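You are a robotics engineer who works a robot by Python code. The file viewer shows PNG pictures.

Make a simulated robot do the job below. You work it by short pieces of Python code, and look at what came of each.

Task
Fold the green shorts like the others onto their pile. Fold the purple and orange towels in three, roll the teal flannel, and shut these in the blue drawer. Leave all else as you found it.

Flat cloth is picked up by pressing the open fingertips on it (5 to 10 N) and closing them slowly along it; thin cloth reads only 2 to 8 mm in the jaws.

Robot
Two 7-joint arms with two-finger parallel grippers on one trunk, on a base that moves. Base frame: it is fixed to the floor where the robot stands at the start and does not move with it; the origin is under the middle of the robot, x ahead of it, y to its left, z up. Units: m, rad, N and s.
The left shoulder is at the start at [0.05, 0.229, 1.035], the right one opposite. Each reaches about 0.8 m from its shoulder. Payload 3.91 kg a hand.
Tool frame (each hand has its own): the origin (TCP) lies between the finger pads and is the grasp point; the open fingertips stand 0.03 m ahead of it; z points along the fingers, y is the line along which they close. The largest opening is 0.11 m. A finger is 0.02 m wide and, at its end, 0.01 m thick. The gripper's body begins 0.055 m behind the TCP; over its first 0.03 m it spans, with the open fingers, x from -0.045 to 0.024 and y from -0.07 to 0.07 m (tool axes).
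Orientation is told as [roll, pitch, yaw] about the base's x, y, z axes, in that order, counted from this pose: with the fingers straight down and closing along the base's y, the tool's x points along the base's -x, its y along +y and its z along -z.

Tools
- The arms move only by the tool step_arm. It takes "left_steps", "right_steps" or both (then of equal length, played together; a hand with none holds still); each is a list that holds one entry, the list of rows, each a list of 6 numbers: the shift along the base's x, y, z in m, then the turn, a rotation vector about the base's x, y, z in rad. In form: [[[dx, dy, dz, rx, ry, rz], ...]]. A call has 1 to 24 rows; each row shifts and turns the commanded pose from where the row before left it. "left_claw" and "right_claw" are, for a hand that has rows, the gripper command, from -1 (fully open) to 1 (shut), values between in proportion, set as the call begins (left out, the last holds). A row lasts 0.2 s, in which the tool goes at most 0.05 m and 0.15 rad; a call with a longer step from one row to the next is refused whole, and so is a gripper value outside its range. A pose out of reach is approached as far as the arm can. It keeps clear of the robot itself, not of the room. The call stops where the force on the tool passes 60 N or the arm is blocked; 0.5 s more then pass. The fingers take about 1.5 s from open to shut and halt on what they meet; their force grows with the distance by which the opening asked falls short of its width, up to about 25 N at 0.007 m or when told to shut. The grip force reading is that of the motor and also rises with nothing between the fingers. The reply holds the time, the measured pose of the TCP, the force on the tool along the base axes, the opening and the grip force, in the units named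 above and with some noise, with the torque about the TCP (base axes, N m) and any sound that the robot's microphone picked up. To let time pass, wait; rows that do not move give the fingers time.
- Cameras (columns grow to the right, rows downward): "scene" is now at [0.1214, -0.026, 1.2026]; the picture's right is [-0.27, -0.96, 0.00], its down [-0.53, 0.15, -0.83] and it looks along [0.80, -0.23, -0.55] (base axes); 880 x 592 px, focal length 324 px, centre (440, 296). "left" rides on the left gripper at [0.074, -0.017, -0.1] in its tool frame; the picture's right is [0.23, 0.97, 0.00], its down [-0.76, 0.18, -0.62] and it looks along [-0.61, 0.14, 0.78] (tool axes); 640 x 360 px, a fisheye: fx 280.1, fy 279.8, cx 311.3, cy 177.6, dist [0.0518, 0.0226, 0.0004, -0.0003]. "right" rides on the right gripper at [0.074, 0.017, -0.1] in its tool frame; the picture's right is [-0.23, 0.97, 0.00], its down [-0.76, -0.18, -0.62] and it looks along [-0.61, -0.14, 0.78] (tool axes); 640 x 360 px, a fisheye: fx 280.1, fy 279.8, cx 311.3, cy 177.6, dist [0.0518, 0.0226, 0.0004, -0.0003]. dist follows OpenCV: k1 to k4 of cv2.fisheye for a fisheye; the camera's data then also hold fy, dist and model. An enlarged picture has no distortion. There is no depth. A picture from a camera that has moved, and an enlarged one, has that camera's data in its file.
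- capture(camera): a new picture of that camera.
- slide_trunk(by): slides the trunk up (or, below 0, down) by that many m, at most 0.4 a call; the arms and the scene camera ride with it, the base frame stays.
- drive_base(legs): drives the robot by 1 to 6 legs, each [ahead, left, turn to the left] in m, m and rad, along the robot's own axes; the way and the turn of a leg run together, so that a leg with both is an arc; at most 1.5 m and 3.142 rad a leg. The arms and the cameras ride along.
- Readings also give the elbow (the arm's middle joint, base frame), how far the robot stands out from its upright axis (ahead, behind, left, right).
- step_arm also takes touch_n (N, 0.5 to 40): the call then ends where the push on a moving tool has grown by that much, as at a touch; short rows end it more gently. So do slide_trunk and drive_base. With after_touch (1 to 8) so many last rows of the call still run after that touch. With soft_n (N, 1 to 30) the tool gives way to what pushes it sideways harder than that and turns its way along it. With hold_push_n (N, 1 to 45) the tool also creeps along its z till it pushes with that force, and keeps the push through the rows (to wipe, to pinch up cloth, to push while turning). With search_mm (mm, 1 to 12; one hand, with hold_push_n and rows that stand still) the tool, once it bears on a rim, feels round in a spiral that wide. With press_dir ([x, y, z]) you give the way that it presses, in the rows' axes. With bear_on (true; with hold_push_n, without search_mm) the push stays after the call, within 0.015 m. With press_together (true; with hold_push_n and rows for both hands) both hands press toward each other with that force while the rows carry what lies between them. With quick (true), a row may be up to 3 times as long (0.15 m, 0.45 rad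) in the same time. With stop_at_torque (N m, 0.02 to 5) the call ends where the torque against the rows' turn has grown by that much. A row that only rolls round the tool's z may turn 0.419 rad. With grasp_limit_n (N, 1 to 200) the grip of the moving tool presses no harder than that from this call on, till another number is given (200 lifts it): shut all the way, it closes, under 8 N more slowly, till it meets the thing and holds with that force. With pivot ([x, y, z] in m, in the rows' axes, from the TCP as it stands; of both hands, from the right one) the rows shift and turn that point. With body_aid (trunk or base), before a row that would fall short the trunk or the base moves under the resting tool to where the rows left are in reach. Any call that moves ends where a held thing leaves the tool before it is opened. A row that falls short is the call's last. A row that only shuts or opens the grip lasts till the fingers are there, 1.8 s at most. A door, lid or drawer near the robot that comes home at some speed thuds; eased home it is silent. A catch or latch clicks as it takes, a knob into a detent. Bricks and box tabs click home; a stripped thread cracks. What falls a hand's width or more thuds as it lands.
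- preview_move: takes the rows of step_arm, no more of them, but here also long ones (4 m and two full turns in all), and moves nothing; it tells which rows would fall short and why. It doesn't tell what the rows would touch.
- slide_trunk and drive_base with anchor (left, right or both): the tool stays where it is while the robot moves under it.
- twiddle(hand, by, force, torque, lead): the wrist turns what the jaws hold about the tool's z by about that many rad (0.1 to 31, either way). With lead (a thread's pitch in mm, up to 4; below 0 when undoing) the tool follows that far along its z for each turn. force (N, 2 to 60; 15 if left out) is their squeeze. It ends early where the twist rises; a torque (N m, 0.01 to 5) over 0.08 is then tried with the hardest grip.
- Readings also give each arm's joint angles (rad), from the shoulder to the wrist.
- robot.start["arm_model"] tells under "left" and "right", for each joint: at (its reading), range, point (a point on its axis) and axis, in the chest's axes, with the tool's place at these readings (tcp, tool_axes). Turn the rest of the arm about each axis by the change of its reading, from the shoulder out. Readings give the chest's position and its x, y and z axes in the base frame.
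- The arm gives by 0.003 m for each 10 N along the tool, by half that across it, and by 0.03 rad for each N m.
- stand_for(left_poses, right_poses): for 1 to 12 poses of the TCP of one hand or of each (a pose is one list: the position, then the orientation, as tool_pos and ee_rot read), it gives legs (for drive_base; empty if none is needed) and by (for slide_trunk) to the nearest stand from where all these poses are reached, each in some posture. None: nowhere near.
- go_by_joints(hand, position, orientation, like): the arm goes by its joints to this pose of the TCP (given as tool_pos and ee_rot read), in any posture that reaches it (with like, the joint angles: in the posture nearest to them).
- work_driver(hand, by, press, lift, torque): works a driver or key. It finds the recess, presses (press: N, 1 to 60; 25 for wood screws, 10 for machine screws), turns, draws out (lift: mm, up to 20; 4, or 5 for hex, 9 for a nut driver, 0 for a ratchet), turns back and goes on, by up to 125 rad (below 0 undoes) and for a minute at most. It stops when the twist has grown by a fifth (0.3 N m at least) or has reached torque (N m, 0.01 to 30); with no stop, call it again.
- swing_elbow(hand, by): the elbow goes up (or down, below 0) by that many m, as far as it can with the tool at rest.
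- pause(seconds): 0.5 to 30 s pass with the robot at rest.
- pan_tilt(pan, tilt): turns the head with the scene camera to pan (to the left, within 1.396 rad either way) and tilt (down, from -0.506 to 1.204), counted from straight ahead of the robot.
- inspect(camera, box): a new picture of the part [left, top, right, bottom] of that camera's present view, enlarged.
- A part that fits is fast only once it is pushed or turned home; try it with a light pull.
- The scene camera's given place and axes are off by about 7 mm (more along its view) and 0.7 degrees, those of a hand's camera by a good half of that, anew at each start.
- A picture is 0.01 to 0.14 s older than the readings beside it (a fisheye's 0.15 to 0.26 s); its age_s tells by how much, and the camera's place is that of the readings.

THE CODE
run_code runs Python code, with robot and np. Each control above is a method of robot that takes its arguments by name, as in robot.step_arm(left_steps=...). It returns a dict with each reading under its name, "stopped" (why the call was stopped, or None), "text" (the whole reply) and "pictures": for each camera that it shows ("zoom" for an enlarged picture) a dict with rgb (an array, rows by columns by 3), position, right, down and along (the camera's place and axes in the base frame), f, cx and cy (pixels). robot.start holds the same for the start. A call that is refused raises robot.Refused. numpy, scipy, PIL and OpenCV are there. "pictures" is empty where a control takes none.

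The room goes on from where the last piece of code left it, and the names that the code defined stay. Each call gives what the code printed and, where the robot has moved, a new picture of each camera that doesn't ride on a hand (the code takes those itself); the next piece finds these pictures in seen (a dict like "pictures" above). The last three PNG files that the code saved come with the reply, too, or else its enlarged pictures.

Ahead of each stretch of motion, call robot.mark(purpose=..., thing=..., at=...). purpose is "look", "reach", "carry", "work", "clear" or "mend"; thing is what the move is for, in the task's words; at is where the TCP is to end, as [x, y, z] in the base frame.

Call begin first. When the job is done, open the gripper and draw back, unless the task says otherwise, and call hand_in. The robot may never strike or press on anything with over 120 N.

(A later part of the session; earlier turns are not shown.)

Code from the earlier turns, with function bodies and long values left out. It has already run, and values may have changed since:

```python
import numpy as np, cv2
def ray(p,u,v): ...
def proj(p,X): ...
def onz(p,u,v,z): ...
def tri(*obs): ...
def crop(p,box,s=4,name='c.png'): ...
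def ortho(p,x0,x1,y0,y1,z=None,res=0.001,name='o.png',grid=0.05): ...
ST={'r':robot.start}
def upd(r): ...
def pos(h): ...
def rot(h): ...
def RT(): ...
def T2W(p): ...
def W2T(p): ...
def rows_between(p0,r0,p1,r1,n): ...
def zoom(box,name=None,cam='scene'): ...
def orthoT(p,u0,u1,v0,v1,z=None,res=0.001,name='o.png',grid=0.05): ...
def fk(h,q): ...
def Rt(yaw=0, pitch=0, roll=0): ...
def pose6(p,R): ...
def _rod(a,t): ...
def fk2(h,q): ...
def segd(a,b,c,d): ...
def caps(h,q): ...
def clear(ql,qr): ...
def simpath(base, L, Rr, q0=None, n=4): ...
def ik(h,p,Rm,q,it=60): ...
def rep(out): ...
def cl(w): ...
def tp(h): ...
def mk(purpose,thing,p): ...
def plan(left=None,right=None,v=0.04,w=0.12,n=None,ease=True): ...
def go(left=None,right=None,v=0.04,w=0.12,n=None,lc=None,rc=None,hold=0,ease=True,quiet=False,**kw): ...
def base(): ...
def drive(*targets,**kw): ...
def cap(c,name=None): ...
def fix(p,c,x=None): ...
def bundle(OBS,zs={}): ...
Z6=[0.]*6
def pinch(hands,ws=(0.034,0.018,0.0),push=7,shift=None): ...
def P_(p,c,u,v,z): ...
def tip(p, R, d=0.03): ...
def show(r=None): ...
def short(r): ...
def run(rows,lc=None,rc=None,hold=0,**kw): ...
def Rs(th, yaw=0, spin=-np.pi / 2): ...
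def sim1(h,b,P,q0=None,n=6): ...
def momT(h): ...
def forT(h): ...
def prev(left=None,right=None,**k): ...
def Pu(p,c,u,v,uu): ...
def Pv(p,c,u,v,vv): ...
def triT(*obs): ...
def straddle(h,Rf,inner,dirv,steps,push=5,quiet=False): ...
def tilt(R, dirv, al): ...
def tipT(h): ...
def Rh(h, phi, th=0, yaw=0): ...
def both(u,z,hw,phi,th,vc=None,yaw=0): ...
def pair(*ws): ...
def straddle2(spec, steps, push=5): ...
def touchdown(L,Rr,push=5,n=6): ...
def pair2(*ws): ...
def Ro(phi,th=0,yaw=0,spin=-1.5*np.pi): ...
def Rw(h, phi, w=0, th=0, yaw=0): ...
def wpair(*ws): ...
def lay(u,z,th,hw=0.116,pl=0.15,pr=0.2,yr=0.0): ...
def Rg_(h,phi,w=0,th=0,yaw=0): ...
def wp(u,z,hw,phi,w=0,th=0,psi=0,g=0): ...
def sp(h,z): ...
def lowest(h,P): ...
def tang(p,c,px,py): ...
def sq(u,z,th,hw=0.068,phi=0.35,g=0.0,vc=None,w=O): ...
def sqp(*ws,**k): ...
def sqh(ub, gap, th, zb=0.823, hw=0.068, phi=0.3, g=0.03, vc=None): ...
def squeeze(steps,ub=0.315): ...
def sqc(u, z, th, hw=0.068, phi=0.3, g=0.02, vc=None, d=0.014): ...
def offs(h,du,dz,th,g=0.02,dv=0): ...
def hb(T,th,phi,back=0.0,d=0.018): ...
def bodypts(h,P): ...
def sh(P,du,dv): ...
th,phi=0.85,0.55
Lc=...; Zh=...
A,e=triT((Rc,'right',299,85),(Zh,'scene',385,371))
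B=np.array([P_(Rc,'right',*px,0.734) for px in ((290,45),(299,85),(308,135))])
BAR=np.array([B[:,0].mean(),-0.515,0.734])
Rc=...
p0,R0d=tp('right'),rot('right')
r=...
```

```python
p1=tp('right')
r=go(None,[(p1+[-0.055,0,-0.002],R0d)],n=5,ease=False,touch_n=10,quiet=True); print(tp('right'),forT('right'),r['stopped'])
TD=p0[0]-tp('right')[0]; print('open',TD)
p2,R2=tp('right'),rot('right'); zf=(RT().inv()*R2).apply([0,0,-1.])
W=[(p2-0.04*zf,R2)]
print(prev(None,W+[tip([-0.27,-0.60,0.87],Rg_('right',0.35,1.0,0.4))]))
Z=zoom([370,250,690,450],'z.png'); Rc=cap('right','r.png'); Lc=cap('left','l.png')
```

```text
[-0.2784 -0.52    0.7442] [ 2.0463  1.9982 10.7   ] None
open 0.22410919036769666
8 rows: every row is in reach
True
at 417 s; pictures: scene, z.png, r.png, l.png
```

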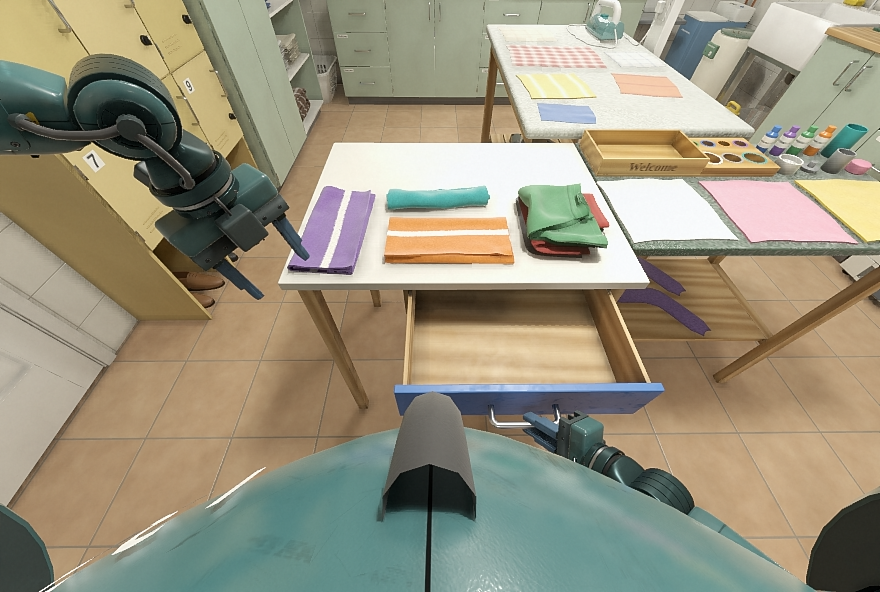

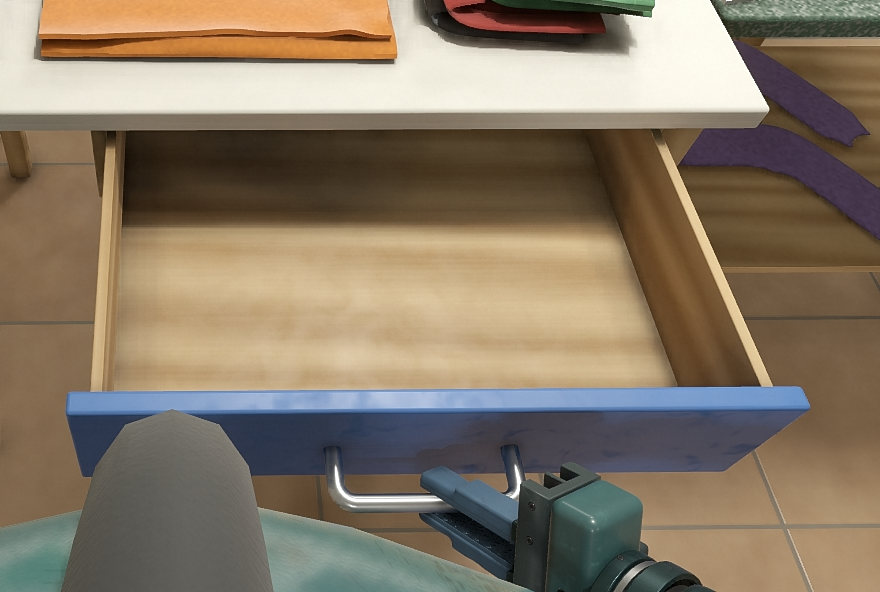

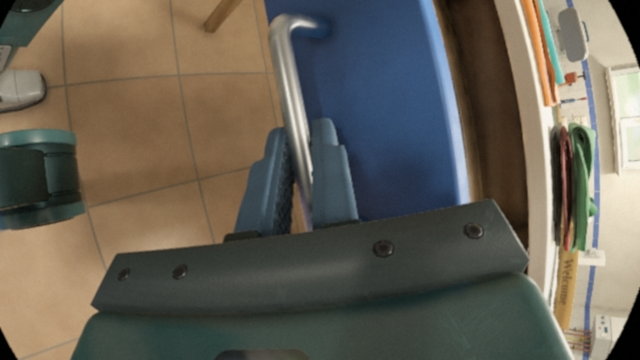

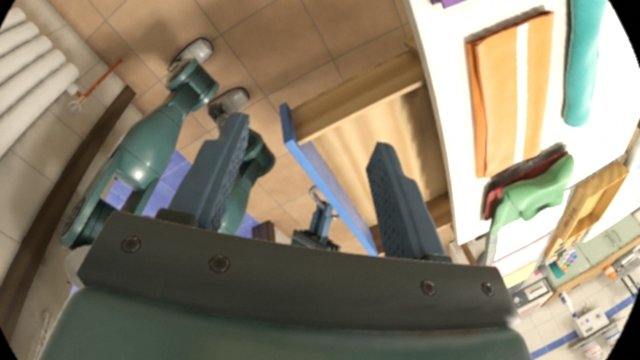

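```python
print('front top L',triT((Z,'scene',67,413),(Lc,'left',280,105)),'inner',triT((Z,'scene',68,393),(Lc,'left',288,103)))
print('left wall top at front',triT((Z,'scene',103,391),(Lc,'left',297,143)))
print(Pu(Z,'scene',67,414,-0.233),Pu(Z,'scene',809,408,-0.233))
for zt in (0.775,0.785):
    a=P_(Z,'scene',707,260,zt); print(zt,'right wall inner',a,'floor',Pv(Z,'scene',632,260,a[1]),'left wall inner',P_(Z,'scene',110,260,zt),P_(Z,'scene',102,390,zt),P_(Z,'scene',760,385,zt))
print('inner top edge',P_(Z,'scene',70,393,0.792),P_(Z,'scene',800,387,0.792))
mk('clear','blue drawer',[-0.27,-0.60,0.90])
run(plan(None,[(tp('right')+[0,0,0.003],rot('right'))],n=1,ease=False),rc=cl(0.032))
p2,R2=tp('right'),rot('right'); zf=(RT().inv()*R2).apply([0,0,-1.])
W=[(p2-0.04*zf,R2),tip([-0.285,-0.575,0.83],Rh('right',0.45,0.6)),tip([-0.20,-0.56,0.92],Rg_('right',0.25,1.0,0.3)),tip([-0.10,-0.53,0.95],Rg_('right',0.1,0.3,0.1))]
WL=[(tp('left')+[0.002*i,0,0],rot('left')) for i in range(4)]
prev(None,W)
```

```text
front top L (array([-0.2095, -0.2524,  0.7156]), array([0.0112, 0.0112])) inner (array([-0.1963, -0.2533,  0.7203]), array([0.0104, 0.0104]))
left wall top at front (array([-0.2133, -0.2877,  0.7746]), array([0.0037, 0.0037]))
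[-0.233  -0.2703  0.7935] [-0.233  -0.7324  0.7918]
0.775 right wall inner [-0.1153 -0.7202  0.775 ] floor [-0.0591 -0.7202  0.6829] left wall inner [-0.1116 -0.2901  0.775 ] [-0.2097 -0.2893  0.775 ] [-0.2104 -0.7195  0.775 ]
0.785 right wall inner [-0.1213 -0.7133  0.785 ] floor [-0.0661 -0.7133  0.6945] left wall inner [-0.1178 -0.291   0.785 ] [-0.214  -0.2902  0.785 ] [-0.2147 -0.7126  0.785 ]
inner top edge [-0.2188 -0.2709  0.792 ] [-0.2193 -0.7327  0.792 ]
17 rows: every row is in reach
at 418 s; pictures: scene
```

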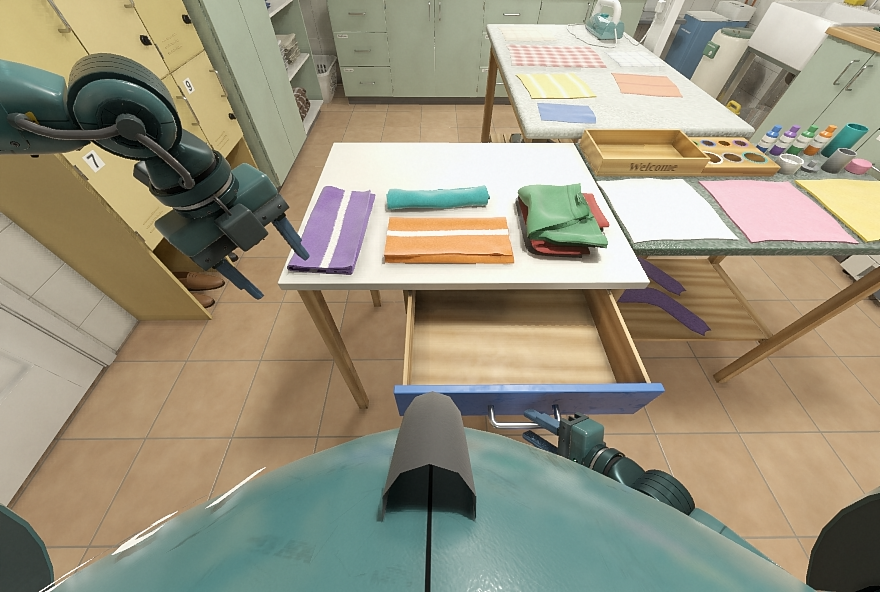

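```python
BW=(-0.445,-0.43,0.0); b=base(); dB=np.array([BW[0]-b[0],BW[1]-b[1],0])
preL=np.array([0.085,-0.245,0.925])-dB; preR=np.array([0.085,-0.495,0.935])-dB
WR=[(p2-0.04*zf,R2),tip([-0.275,-0.565,0.835],Rh('right',0.45,0.6)),tip([-0.18,-0.50,0.91],Rg_('right',0.25,0.9,0.3)),tip(preR,Rg_('right',0.1,0,0.08))]
tl=tipT('left')
WL=[tip(tl+[0.005,0.005,0],Rg_('left',0.14,3.5,0.1)),tip(tl+[0.03,0.015,-0.015],Rg_('left',0.12,2.5,0.1)),tip(tl+[0.07,0.005,-0.04],Rg_('left',0.1,1.2,0.09)),tip(preL,Rg_('left',0.1,0,0.08))]
rep(simpath(b,WL,WR,n=8))
if prev(WL,WR,w=0.14):
    rows=plan(WL,WR,0.04,0.14)
    r=run({h:x[:8] for h,x in rows.items()})
    mk('reach','orange towel',[0.115,-0.495,0.85])
    if not short(r): r=run({h:x[8:] for h,x in rows.items()},lc=cl(0.046),rc=cl(0.046))
    if not short(r):
        drive(BW); show()
        S=cap('scene','s.png'); Lc=cap('left','l.png'); Rc=cap('right','r.png')
```

```text
[0.    0.    0.338] [ 2.1   0.98 -2.11  2.05 -1.35  1.2   1.32] [-0.71  0.84 -0.3   2.11 -2.52  0.17 -1.38]
   [0.    0.    0.338] [ 2.01  0.95 -2.07  1.95 -1.39  1.21  0.27] [-0.83  0.99  0.11  2.44 -2.37  0.69 -1.1 ]
   [0.    0.    0.256] [ 1.88  0.83 -2.01  1.77 -1.41  1.2  -1.07] [ 0.47  0.79 -0.6   2.3  -2.22  1.65 -1.29]
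   [0.    0.    0.092] [ 1.73  0.67 -1.95  1.55 -1.42  1.17 -2.32] [ 1.1   0.29 -0.97  1.44 -2.11  1.79 -2.23]
31 rows: every row is in reach
base [-0.4438 -0.4308 -0.002   1.1879] None 426.3
left [ 0.0811 -0.2409  0.9548] rpy [-0.1  -0.08 -0.  ] F [1.3, 0.6, 0.1] gap 0.0464 0.1 q [ 1.74  0.68 -1.96  1.55 -1.43  1.17 -2.32]
right [ 0.0799 -0.4967  0.965 ] rpy [ 0.1  -0.08 -0.01] F [0.2, -0.5, -0.7] gap 0.0458 0.0 q [ 1.13  0.31 -1.02  1.45 -2.07  1.76 -2.2 ]
stopped None t 426.3
at 426 s; pictures: scene, s.png, l.png, r.png
```

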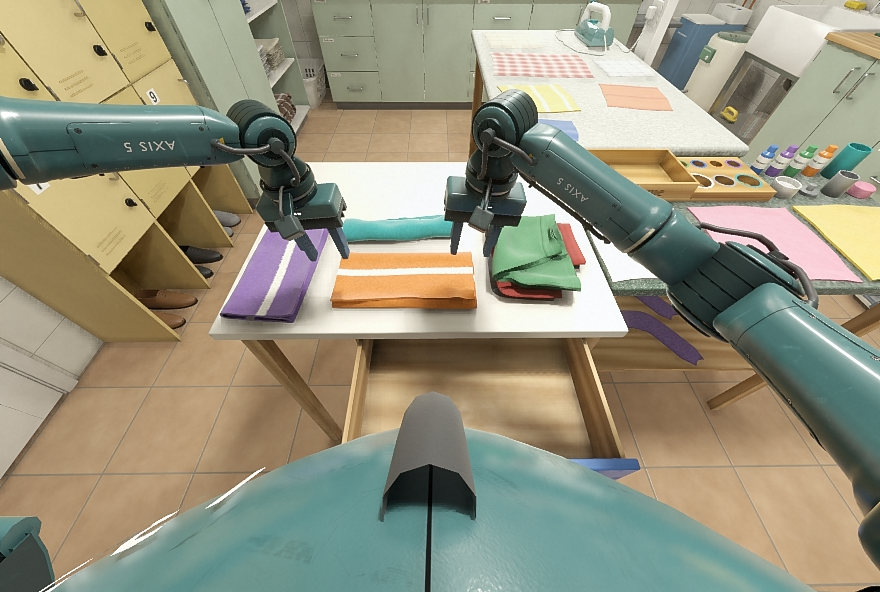

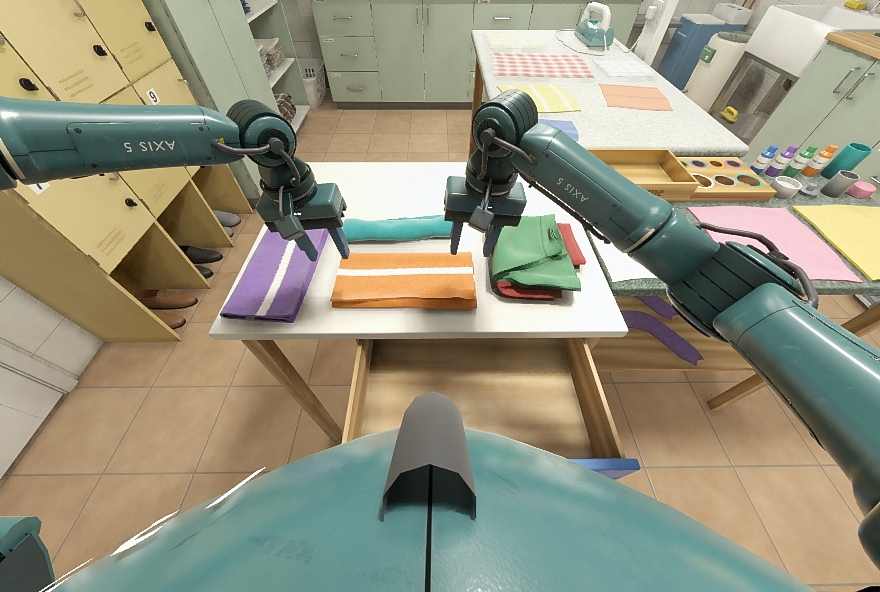

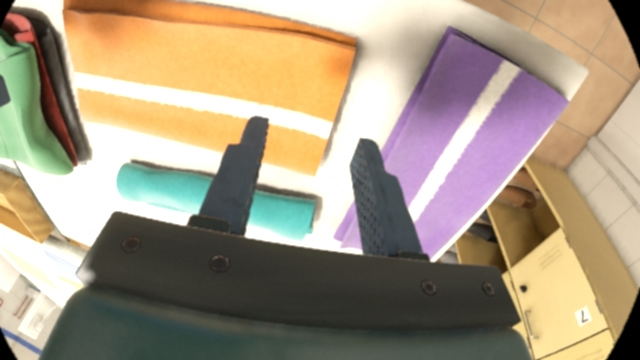

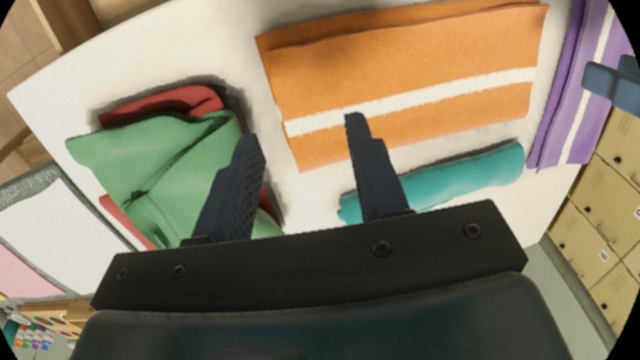

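```python
Z=zoom([310,200,610,340],'z.png')
print('L end',[P_(Lc,'left',*px,0.826).round(4) for px in ((358,37),(345,95),(316,175))])
print('R end',[P_(Rc,'right',*px,0.824).round(4) for px in ((255,38),(280,120),(298,172))])
print('purple edge',[P_(Lc,'left',*px,0.824).round(4) for px in ((447,27),(390,140),(335,238))])
print('green near-left',triT((Rc,'right',232,112),(S,'scene',493,277)))
print('green far-left',triT((Lc,'left',72,168),(S,'scene',497,218)))
print(ST['r']['right_elbow'],W2T(np.array(ST['r']['right_elbow'])),W2T(np.array(ST['r']['left_elbow'])))
VC=-0.35
def tw(u,z,hw,phi,vc,th=0.05,g=0):
    d=np.array([-np.sin(g),np.cos(g),0])*hw; c=np.array([u,vc,z])
    return tip(c+d+[0,0,0.0025],Rg_('left',phi,0,th,g)),tip(c-d,Rg_('right',phi,0,th,g))
def twp(*ws):
    x=[tw(*w) for w in ws]; return [a[0] for a in x],[a[1] for a in x]
L_,R_=twp((0.115,0.822,0.125,0.15,-0.37),(0.115,0.822,0.11,0.33,-0.33),(0.10,0.89,0.108,0.4,-0.335),(-0.06,0.89,0.108,0.4,-0.40),(-0.105,0.85,0.108,0.4,-0.50),(-0.10,0.705,0.108,0.3,-0.50))
o=simpath(base(),L_,R_,n=8); rep(o); b=base()
for h,i in (('left',3),('right',4)): print(h,[(fk2(h,x[i])[2][3]+[b[0],b[1],b[3]]).round(2) for x in o])
prev(L_,R_)
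```

```text
L end [array([ 0.0449, -0.2297,  0.826 ]), array([ 0.0957, -0.2256,  0.826 ]), array([ 0.1918, -0.2287,  0.826 ])]
R end [array([ 0.0484, -0.5128,  0.824 ]), array([ 0.131 , -0.5153,  0.824 ]), array([ 0.2011, -0.5154,  0.824 ])]
purple edge [array([ 0.0152, -0.1666,  0.824 ]), array([ 0.1283, -0.1713,  0.824 ]), array([ 0.2944, -0.1786,  0.824 ])]
green near-left (array([ 0.0919, -0.544 ,  0.8583]), array([0.0015, 0.0015]))
green far-left (array([ 0.2894, -0.5779,  0.8372]), array([0.0057, 0.0057]))
[0.3159, -0.5869, 1.0687] [-0.1208 -0.7372  1.0687] [-0.1436 -0.0207  1.222 ]
   [0.    0.    0.103] [ 1.5   0.56 -1.95  1.25 -1.39  1.02 -2.51] [ 1.01  0.24 -1.07  1.13 -2.13  1.49 -2.41]
   [0.    0.    0.114] [ 1.42  0.68 -1.85  1.21 -1.24  0.99 -2.75] [ 0.98  0.17 -1.01  1.08 -2.07  1.38 -2.45]
   [0.    0.    0.126] [ 1.53  0.79 -1.81  1.38 -1.2   1.06 -2.69] [ 1.    0.26 -0.94  1.3  -1.99  1.49 -2.36]
   [0.    0.    0.126] [ 1.61  0.98 -1.95  2.11 -1.58  0.88 -2.08] [ 0.7   0.66 -0.88  2.08 -1.99  1.53 -2.05]
   [0.    0.    0.126] [ 1.49  0.67 -1.97  2.15 -1.94  0.84 -1.57] [ 0.44  1.05 -0.78  2.2  -1.9   1.29 -2.26]
   [0.    0.    0.103] [ 1.21  0.48 -2.08  1.8  -2.17  0.73 -1.55] [ 0.33  0.85 -0.95  1.87 -2.21  1.13 -2.36]
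left [array([-0.12, -0.05,  1.16]), array([-0.14, -0.02,  1.15]), array([-0.16,  0.  ,  1.17]), array([-0.21,  0.05,  1.19]), array([-0.14, -0.02,  1.16]), array([-0.13, -0.07,  1.08])]
right [array([-0.13, -0.72,  1.03]), array([-0.13, -0.7 ,  1.02]), array([-0.13, -0.72,  1.03]), array([-0.22, -0.84,  1.  ]), array([-0.31, -0.92,  1.04]), array([-0.31, -0.88,  0.99])]
21 rows: every row is in reach
at 426 s; pictures: scene, z.png
```

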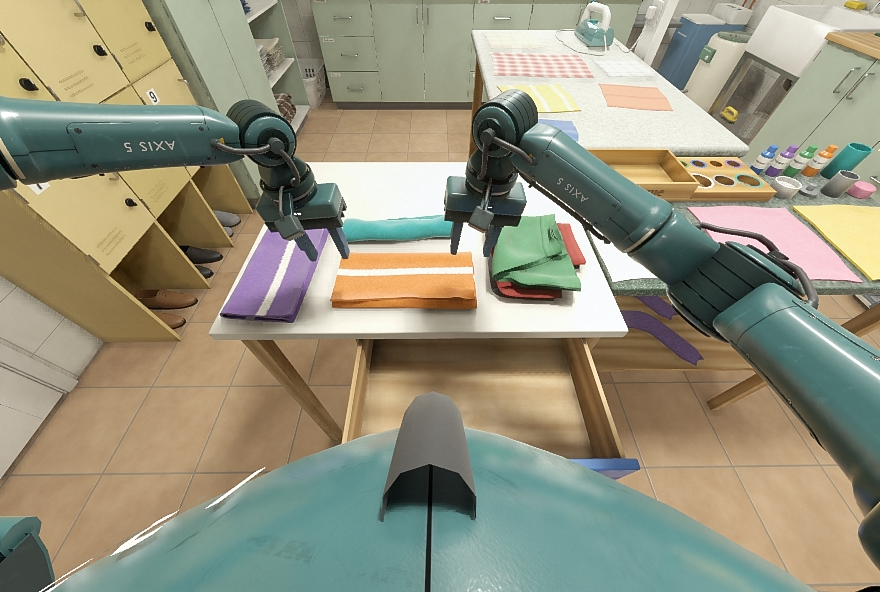

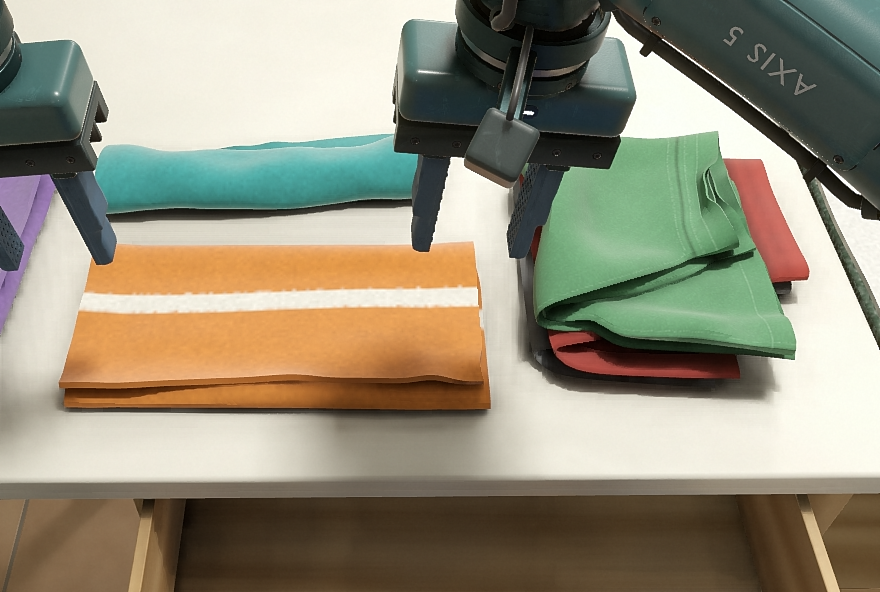

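```python
def straddle3(spec,steps,push=5,follow={}):
    # as straddle2; follow[h]=1: the outer fingertip stays and the inner one draws the cloth to it
    st={}
    for h,(R,dv) in spec.items():
        dv=np.array(dv,float); t=tipT(h); g=ST['r'][h+'_finger_gap']
        st[h]=[tp(h),rot(h),t-g/2*dv,dv,R,g]
    for g,al,cmd in steps:
        a={}
        for h,s in st.items():
            c=s[2]+(g/2*np.cos(al)+follow.get(h,0)*(s[5]-g))*s[3]; p1,R1_=tip(c,tilt(s[4],s[3],al))
            a[h+'_steps']=[rows_between(T2W(s[0]),s[1],T2W(p1),R1_,1)+([Z6]*2 if cmd==0 else [])]; a[h+'_claw']=cl(cmd); s[0],s[1]=p1,R1_
        r=upd(robot.step_arm(**a,hold_push_n=push,press_dir=[0,0,-1]))
        print([(h,r[h+'_finger_gap'],r[h+'_finger_force'],round(tipT(h)[2],4),r[h+'_ft_force'][2],round(momT(h)[0],3)) for h in st],r['stopped'])
    return r
SP={'left':(Rg_('left',0,0,0.05,0),np.array([0,1.,0])),'right':(Rg_('right',0,0,0.05,0),np.array([0,-1.,0]))}
def sp2(h,u,vin,z,al=0.14,gap=0.046):
    R,dv=SP[h]; c=np.array([u,vin,z])+gap/2*dv; return tip(c,tilt(R,dv,al))
WL=[sp2('left',0.112,-0.263,0.865),sp2('left',0.119,-0.263,0.838)]
WR=[sp2('right',0.11,-0.455,0.90),sp2('right',0.12,-0.443,0.875)]
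if prev(WL,WR):
    go(WL,WR,v=0.025,quiet=True)
    touchdown([sp2('left',0.119,-0.263,0.819)],None,push=5,n=4)
    straddle3({'left':SP['left']},[(0.035,0.17,0.035),(0.024,0.22,0.024)],follow={'left':1.1})
    Z=zoom([310,200,610,340],'z.png'); Zl=zoom([220,40,420,220],'zl.png',cam='left')
```

```text
5 rows: every row is in reach
left [ 0.1193 -0.2401  0.8253] [ 0.8471 -0.287   4.    ] [-0.1916  0.1452 -0.01  ]
[('left', 0.0351, 0.8, np.float64(0.8253), 4.4, np.float64(-0.183))] None
[('left', 0.0246, 3.1, np.float64(0.8252), 4.3, np.float64(-0.156))] None
at 433 s; pictures: scene, z.png, zl.png
```

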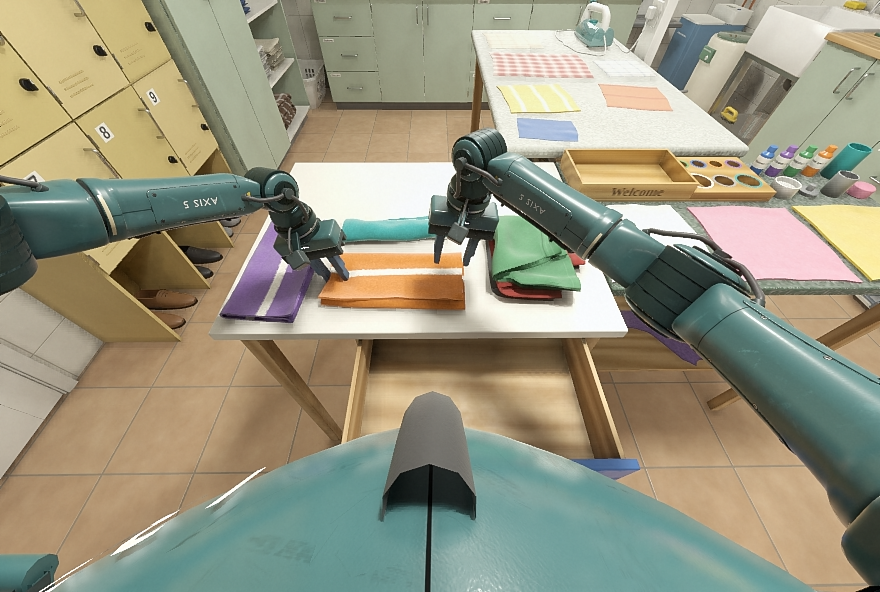

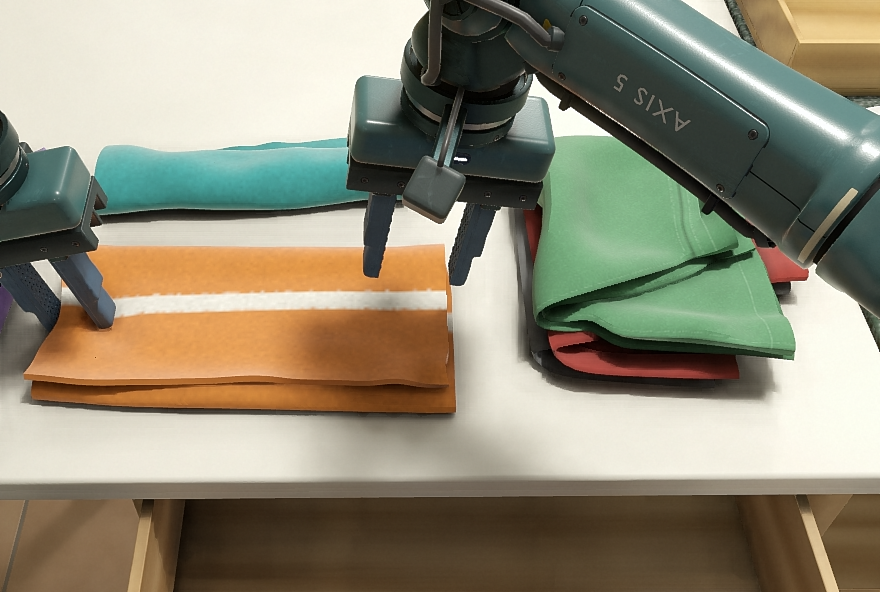

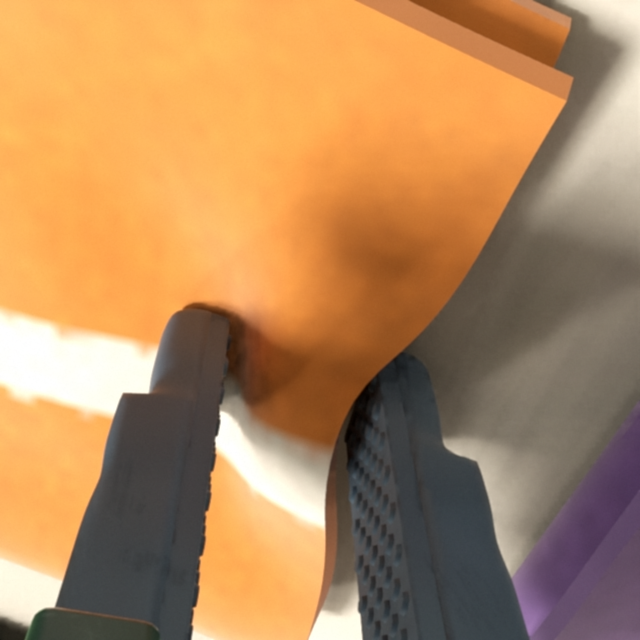

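```python
straddle3({'left':SP['left']},[(0.015,0.28,0.015),(0.009,0.32,0.0)],follow={'left':1.0})
Rc=cap('right','r.png')
Zl=zoom([220,40,420,220],'zl.png',cam='left')
orthoT(fix(Rc,'right'),0.02,0.22,-0.56,-0.36,z=0.824,res=0.0004,name='o.png',grid=0.02);
```

```text
[('left', 0.0168, 5.3, np.float64(0.8255), 4.9, np.float64(-0.182))] None
[('left', 0.0125, 22.2, np.float64(0.8263), 5.1, np.float64(-0.162))] None
at 434 s; pictures: scene, r.png, zl.png, o.png
```

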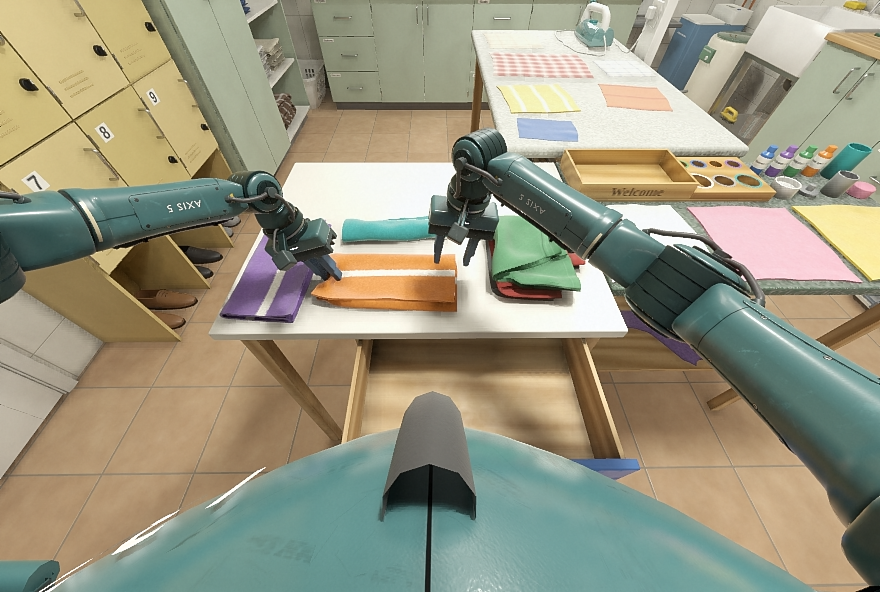

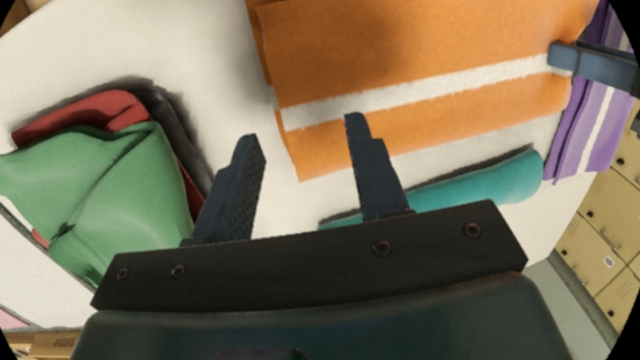

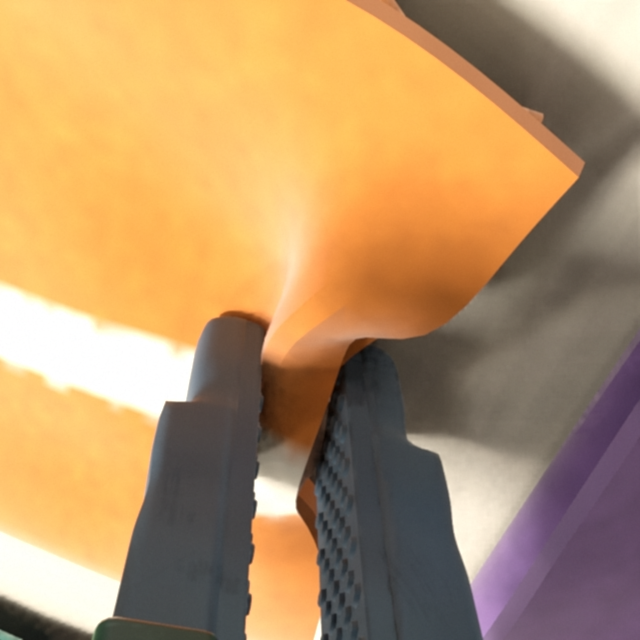

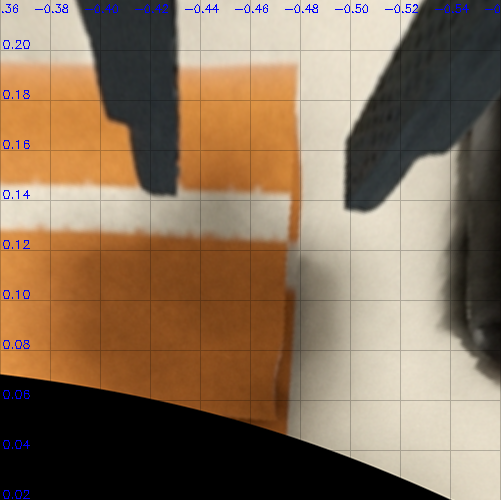

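```python
go(None,[sp2('right',0.119,-0.441,0.835,0.16)],v=0.025,quiet=True)
touchdown(None,[sp2('right',0.119,-0.441,0.816,0.16)],push=5,n=4)
straddle3({'right':SP['right']},[(0.035,0.19,0.035),(0.024,0.23,0.024),(0.015,0.28,0.015),(0.010,0.32,0.0)])
Zr=zoom([210,40,410,220],'zr.png',cam='right'); Z=zoom([290,200,590,340],'z.png'); show(); print(tipT('left'),tipT('right'))
```

```text
right [ 0.1188 -0.4631  0.8241] [ 0.2083 -0.7788  5.1   ] [0.0441 0.0465 0.    ]
[('right', 0.0348, 0.2, np.float64(0.8241), 3.9, np.float64(0.137))] None
[('right', 0.0238, 2.7, np.float64(0.8246), 4.8, np.float64(0.126))] None
[('right', 0.0159, 3.4, np.float64(0.8254), 2.7, np.float64(0.132))] stopped in row 1 (right hand): the held thing left the tool; the commanded pose is now the measured one
[('right', 0.0087, 25.1, np.float64(0.8259), 3.9, np.float64(0.125))] None
left [ 0.1178 -0.2107  0.8561] rpy [-0.32 -0.05  0.01] F [0.4, -0.1, 2.6] gap 0.0122 22.3 q [ 1.42  0.66 -1.83  1.18 -1.26  1.01 -2.74]
right [ 0.118  -0.4552  0.8543] rpy [ 0.32 -0.05 -0.02] F [-0.3, -1.0, 3.9] gap 0.0087 25.1 q [ 1.01  0.18 -1.04  1.06 -2.04  1.37 -2.44]
stopped None t 441.5
[ 0.1193 -0.22    0.8276] [ 0.1195 -0.4457  0.8259]
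at 442 s; pictures: scene, zr.png, z.png
```

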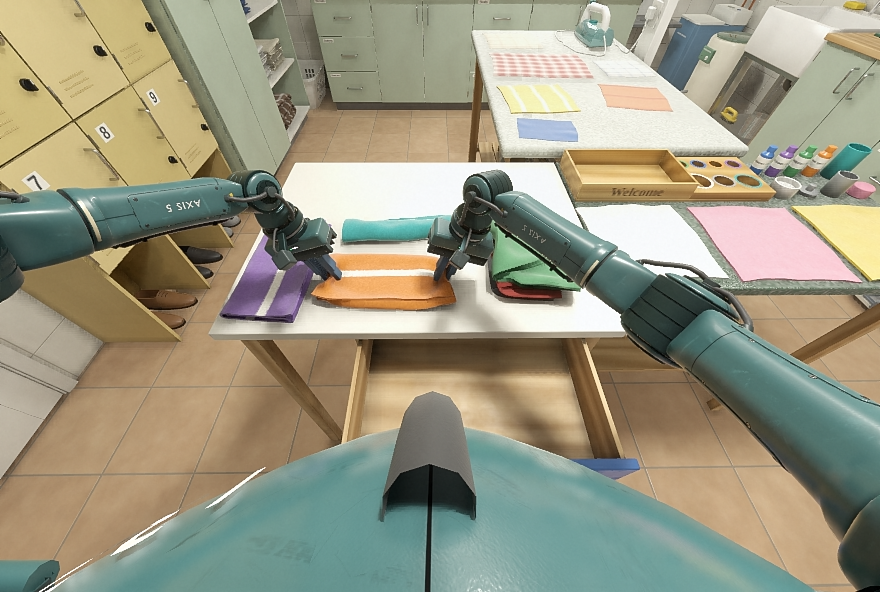

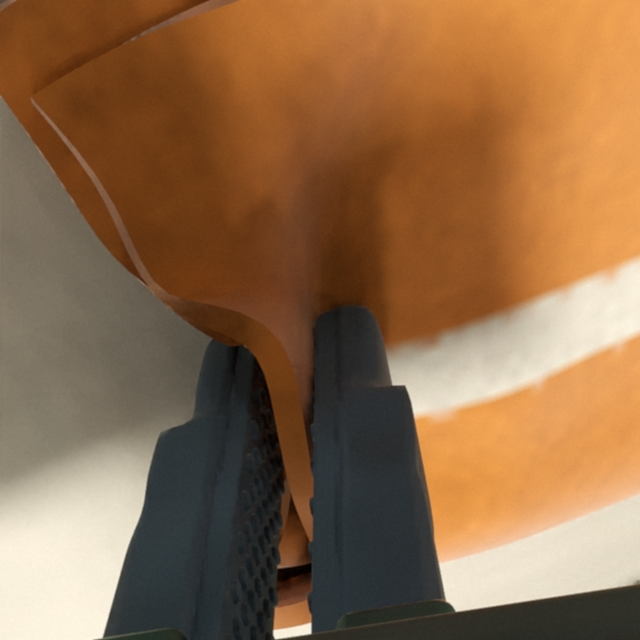

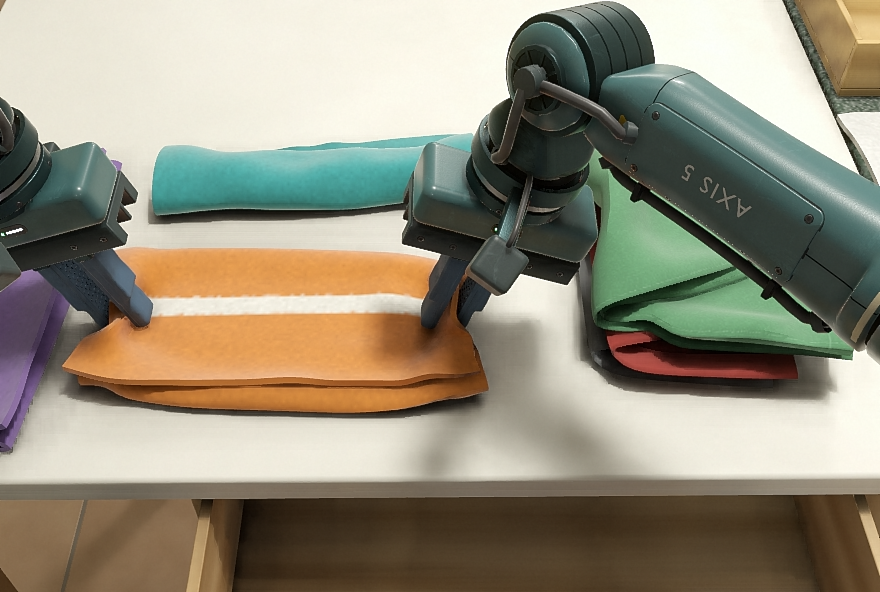

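```python
mk('carry','orange towel',[-0.095,-0.615,0.73])
HW=0.113
L_,R_=twp((0.118,0.85,HW,0.36,-0.333),(0.105,0.90,HW,0.4,-0.336),(0.02,0.905,HW,0.35,-0.36),(-0.07,0.895,HW,0.25,-0.43),(-0.108,0.86,HW,0.15,-0.495))
if prev(L_,R_,v=0.03):
    r=go(L_[:2],R_[:2],v=0.025,lc=1.0,rc=1.0)
    Z=zoom([290,170,590,340],'z.png'); Lc=cap('left','l.png'); Rc=cap('right','r.png')
```

```text
15 rows: every row is in reach
left [ 0.1031 -0.2109  0.9293] rpy [-0.4  -0.05  0.  ] F [1.1, -0.2, -0.2] gap 0.0116 19.8 q [ 1.52  0.79 -1.76  1.36 -1.22  1.1  -2.7 ]
right [ 0.1032 -0.4606  0.9252] rpy [ 0.4  -0.05  0.  ] F [0.3, 0.4, -0.6] gap 0.0084 24.7 q [ 1.05  0.28 -0.98  1.28 -1.94  1.47 -2.37]
stopped None t 443.2
at 443 s; pictures: scene, z.png, l.png, r.png
```

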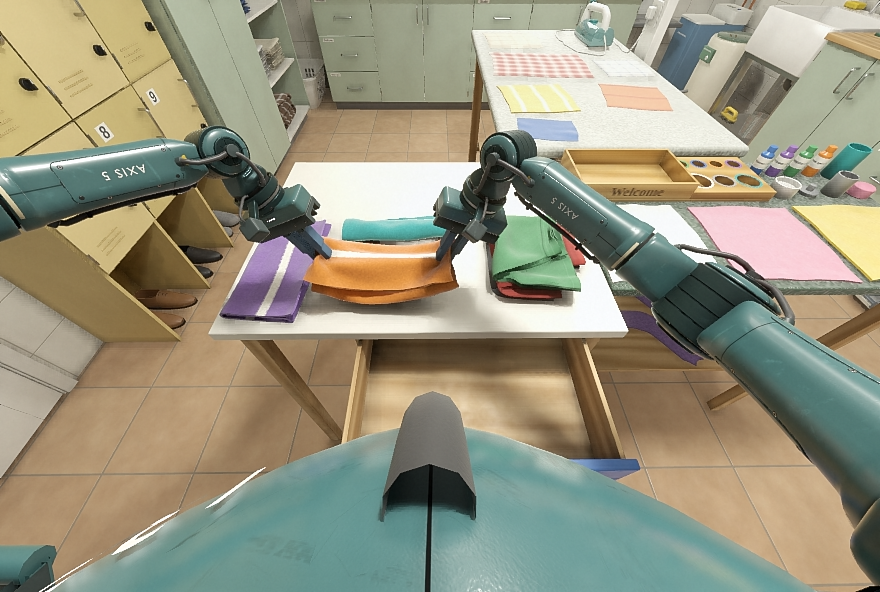

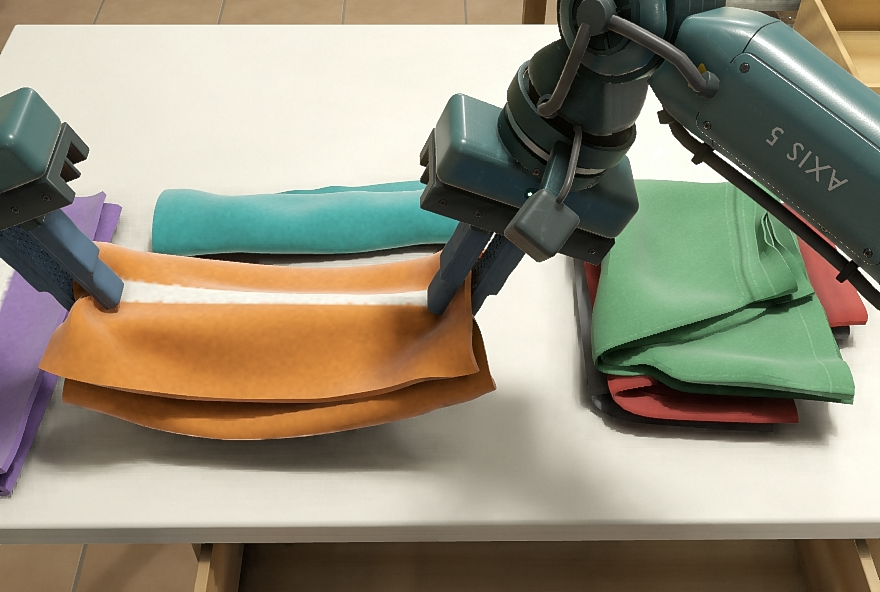

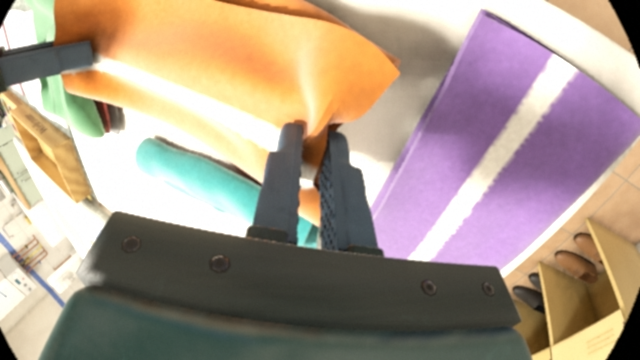

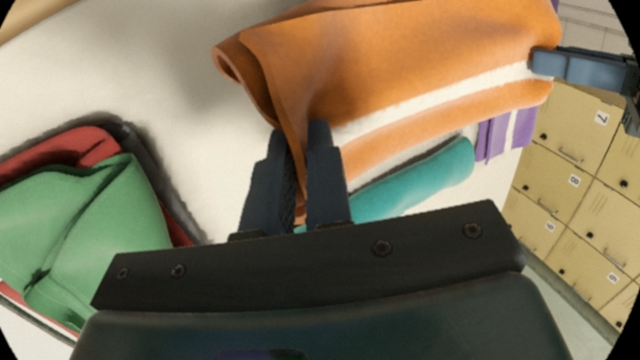

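```python
DV=-0.5015
L_,R_=twp((0.02,0.905,HW,0.35,-0.36),(-0.07,0.895,HW,0.25,-0.43),(-0.108,0.865,HW,0.12,-0.495),(-0.108,0.80,HW,0.04,DV),(-0.098,0.765,HW,0.02,DV))
if prev(L_,R_,v=0.03):
    r=go(L_,R_,v=0.03)
    Z=zoom([330,300,640,480],'z.png'); Lc=cap('left','l.png'); Rc=cap('right','r.png')
```

```text
16 rows: every row is in reach
left [-0.0993 -0.3889  0.7976] rpy [-0.02 -0.05 -0.  ] F [0.8, -2.3, -0.3] gap 0.011 19.0 q [ 1.4   0.33 -2.06  1.87 -1.98  1.09 -1.45]
right [-0.0996 -0.6147  0.7947] rpy [ 0.03 -0.05  0.  ] F [0.3, 2.2, -0.6] gap 0.0072 21.3 q [ 0.6   0.83 -1.15  2.04 -2.3   1.48 -2.07]
stopped None t 447.1
at 447 s; pictures: scene, z.png, l.png, r.png
```

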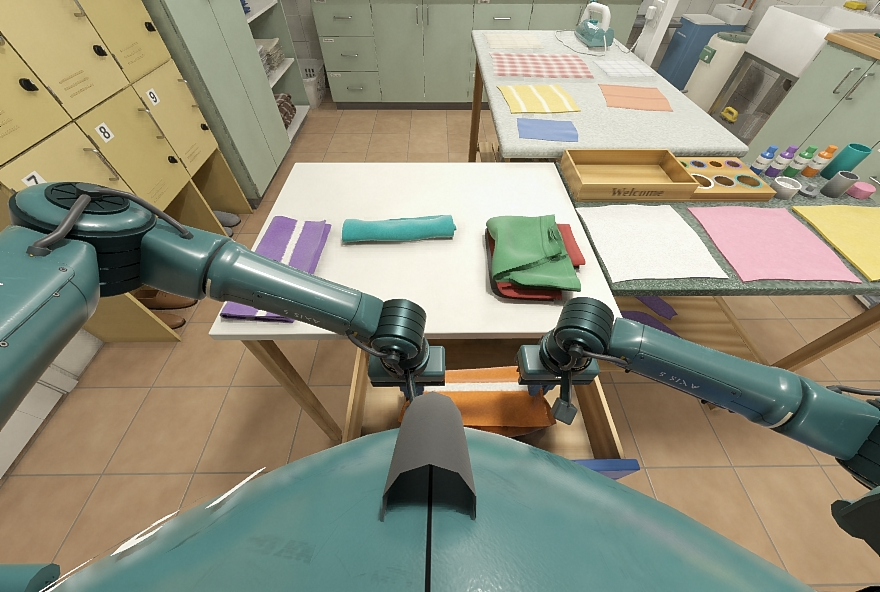

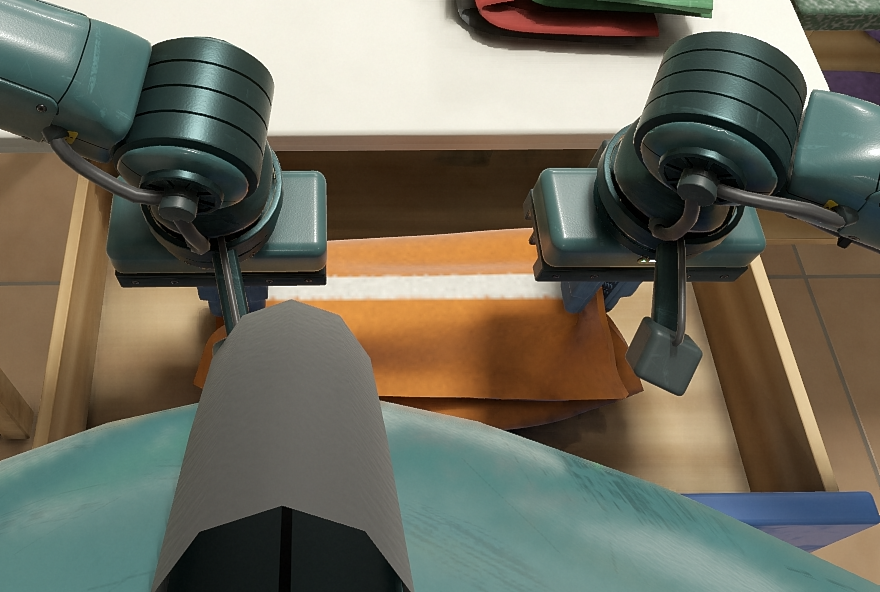

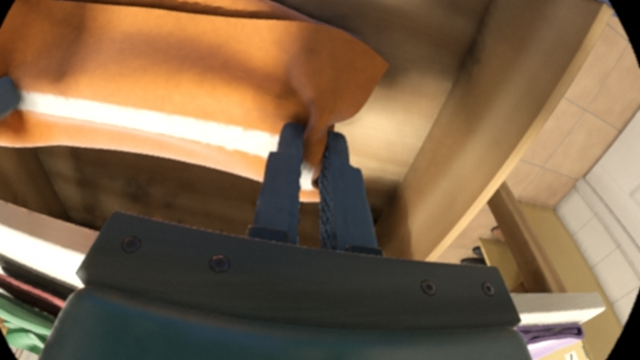

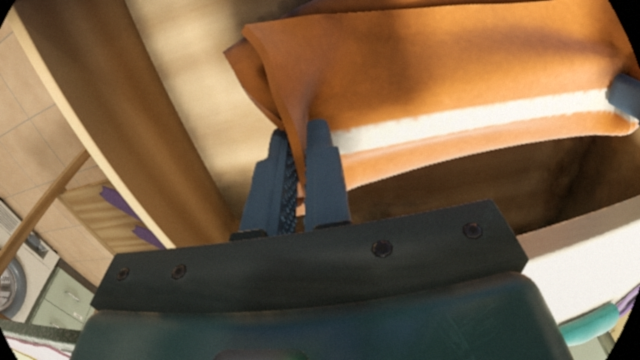

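```python
L_,R_=twp((-0.095,0.738,0.1115,0.03,DV),(-0.079,0.718,0.1115,0.04,DV))
if prev(L_,R_,v=0.015):
    go(L_,R_,v=0.015,quiet=True)
    L_,R_=twp((-0.082,0.698,0.1115,0.05,DV))
    r=go(L_,R_,n=4,ease=False,touch_n=2.0); print(tipT('left'),tipT('right'))
    Z=zoom([330,300,640,480],'z.png'); Lc=cap('left','l.png'); Rc=cap('right','r.png')
```

```text
6 rows: every row is in reach
left [-0.0831 -0.3884  0.7372] rpy [-0.05 -0.05 -0.  ] F [1.0, -0.6, 0.4] gap 0.011 18.9 q [ 1.27  0.3  -2.1   1.68 -2.04  0.97 -1.54]
right [-0.0817 -0.614   0.7368] rpy [ 0.05 -0.05 -0.  ] F [0.4, 0.5, 1.1] gap 0.0072 21.7 q [ 0.56  0.76 -1.19  1.83 -2.35  1.33 -2.14]
stopped stopped in row 4 (right hand): the force on the tool changed by as much as was asked; the commanded pose now lies on the row's line, as far along as the tool got t 450.1
[-0.0817 -0.3899  0.7073] [-0.0802 -0.6127  0.7069]
at 450 s; pictures: scene, z.png, l.png, r.png
```

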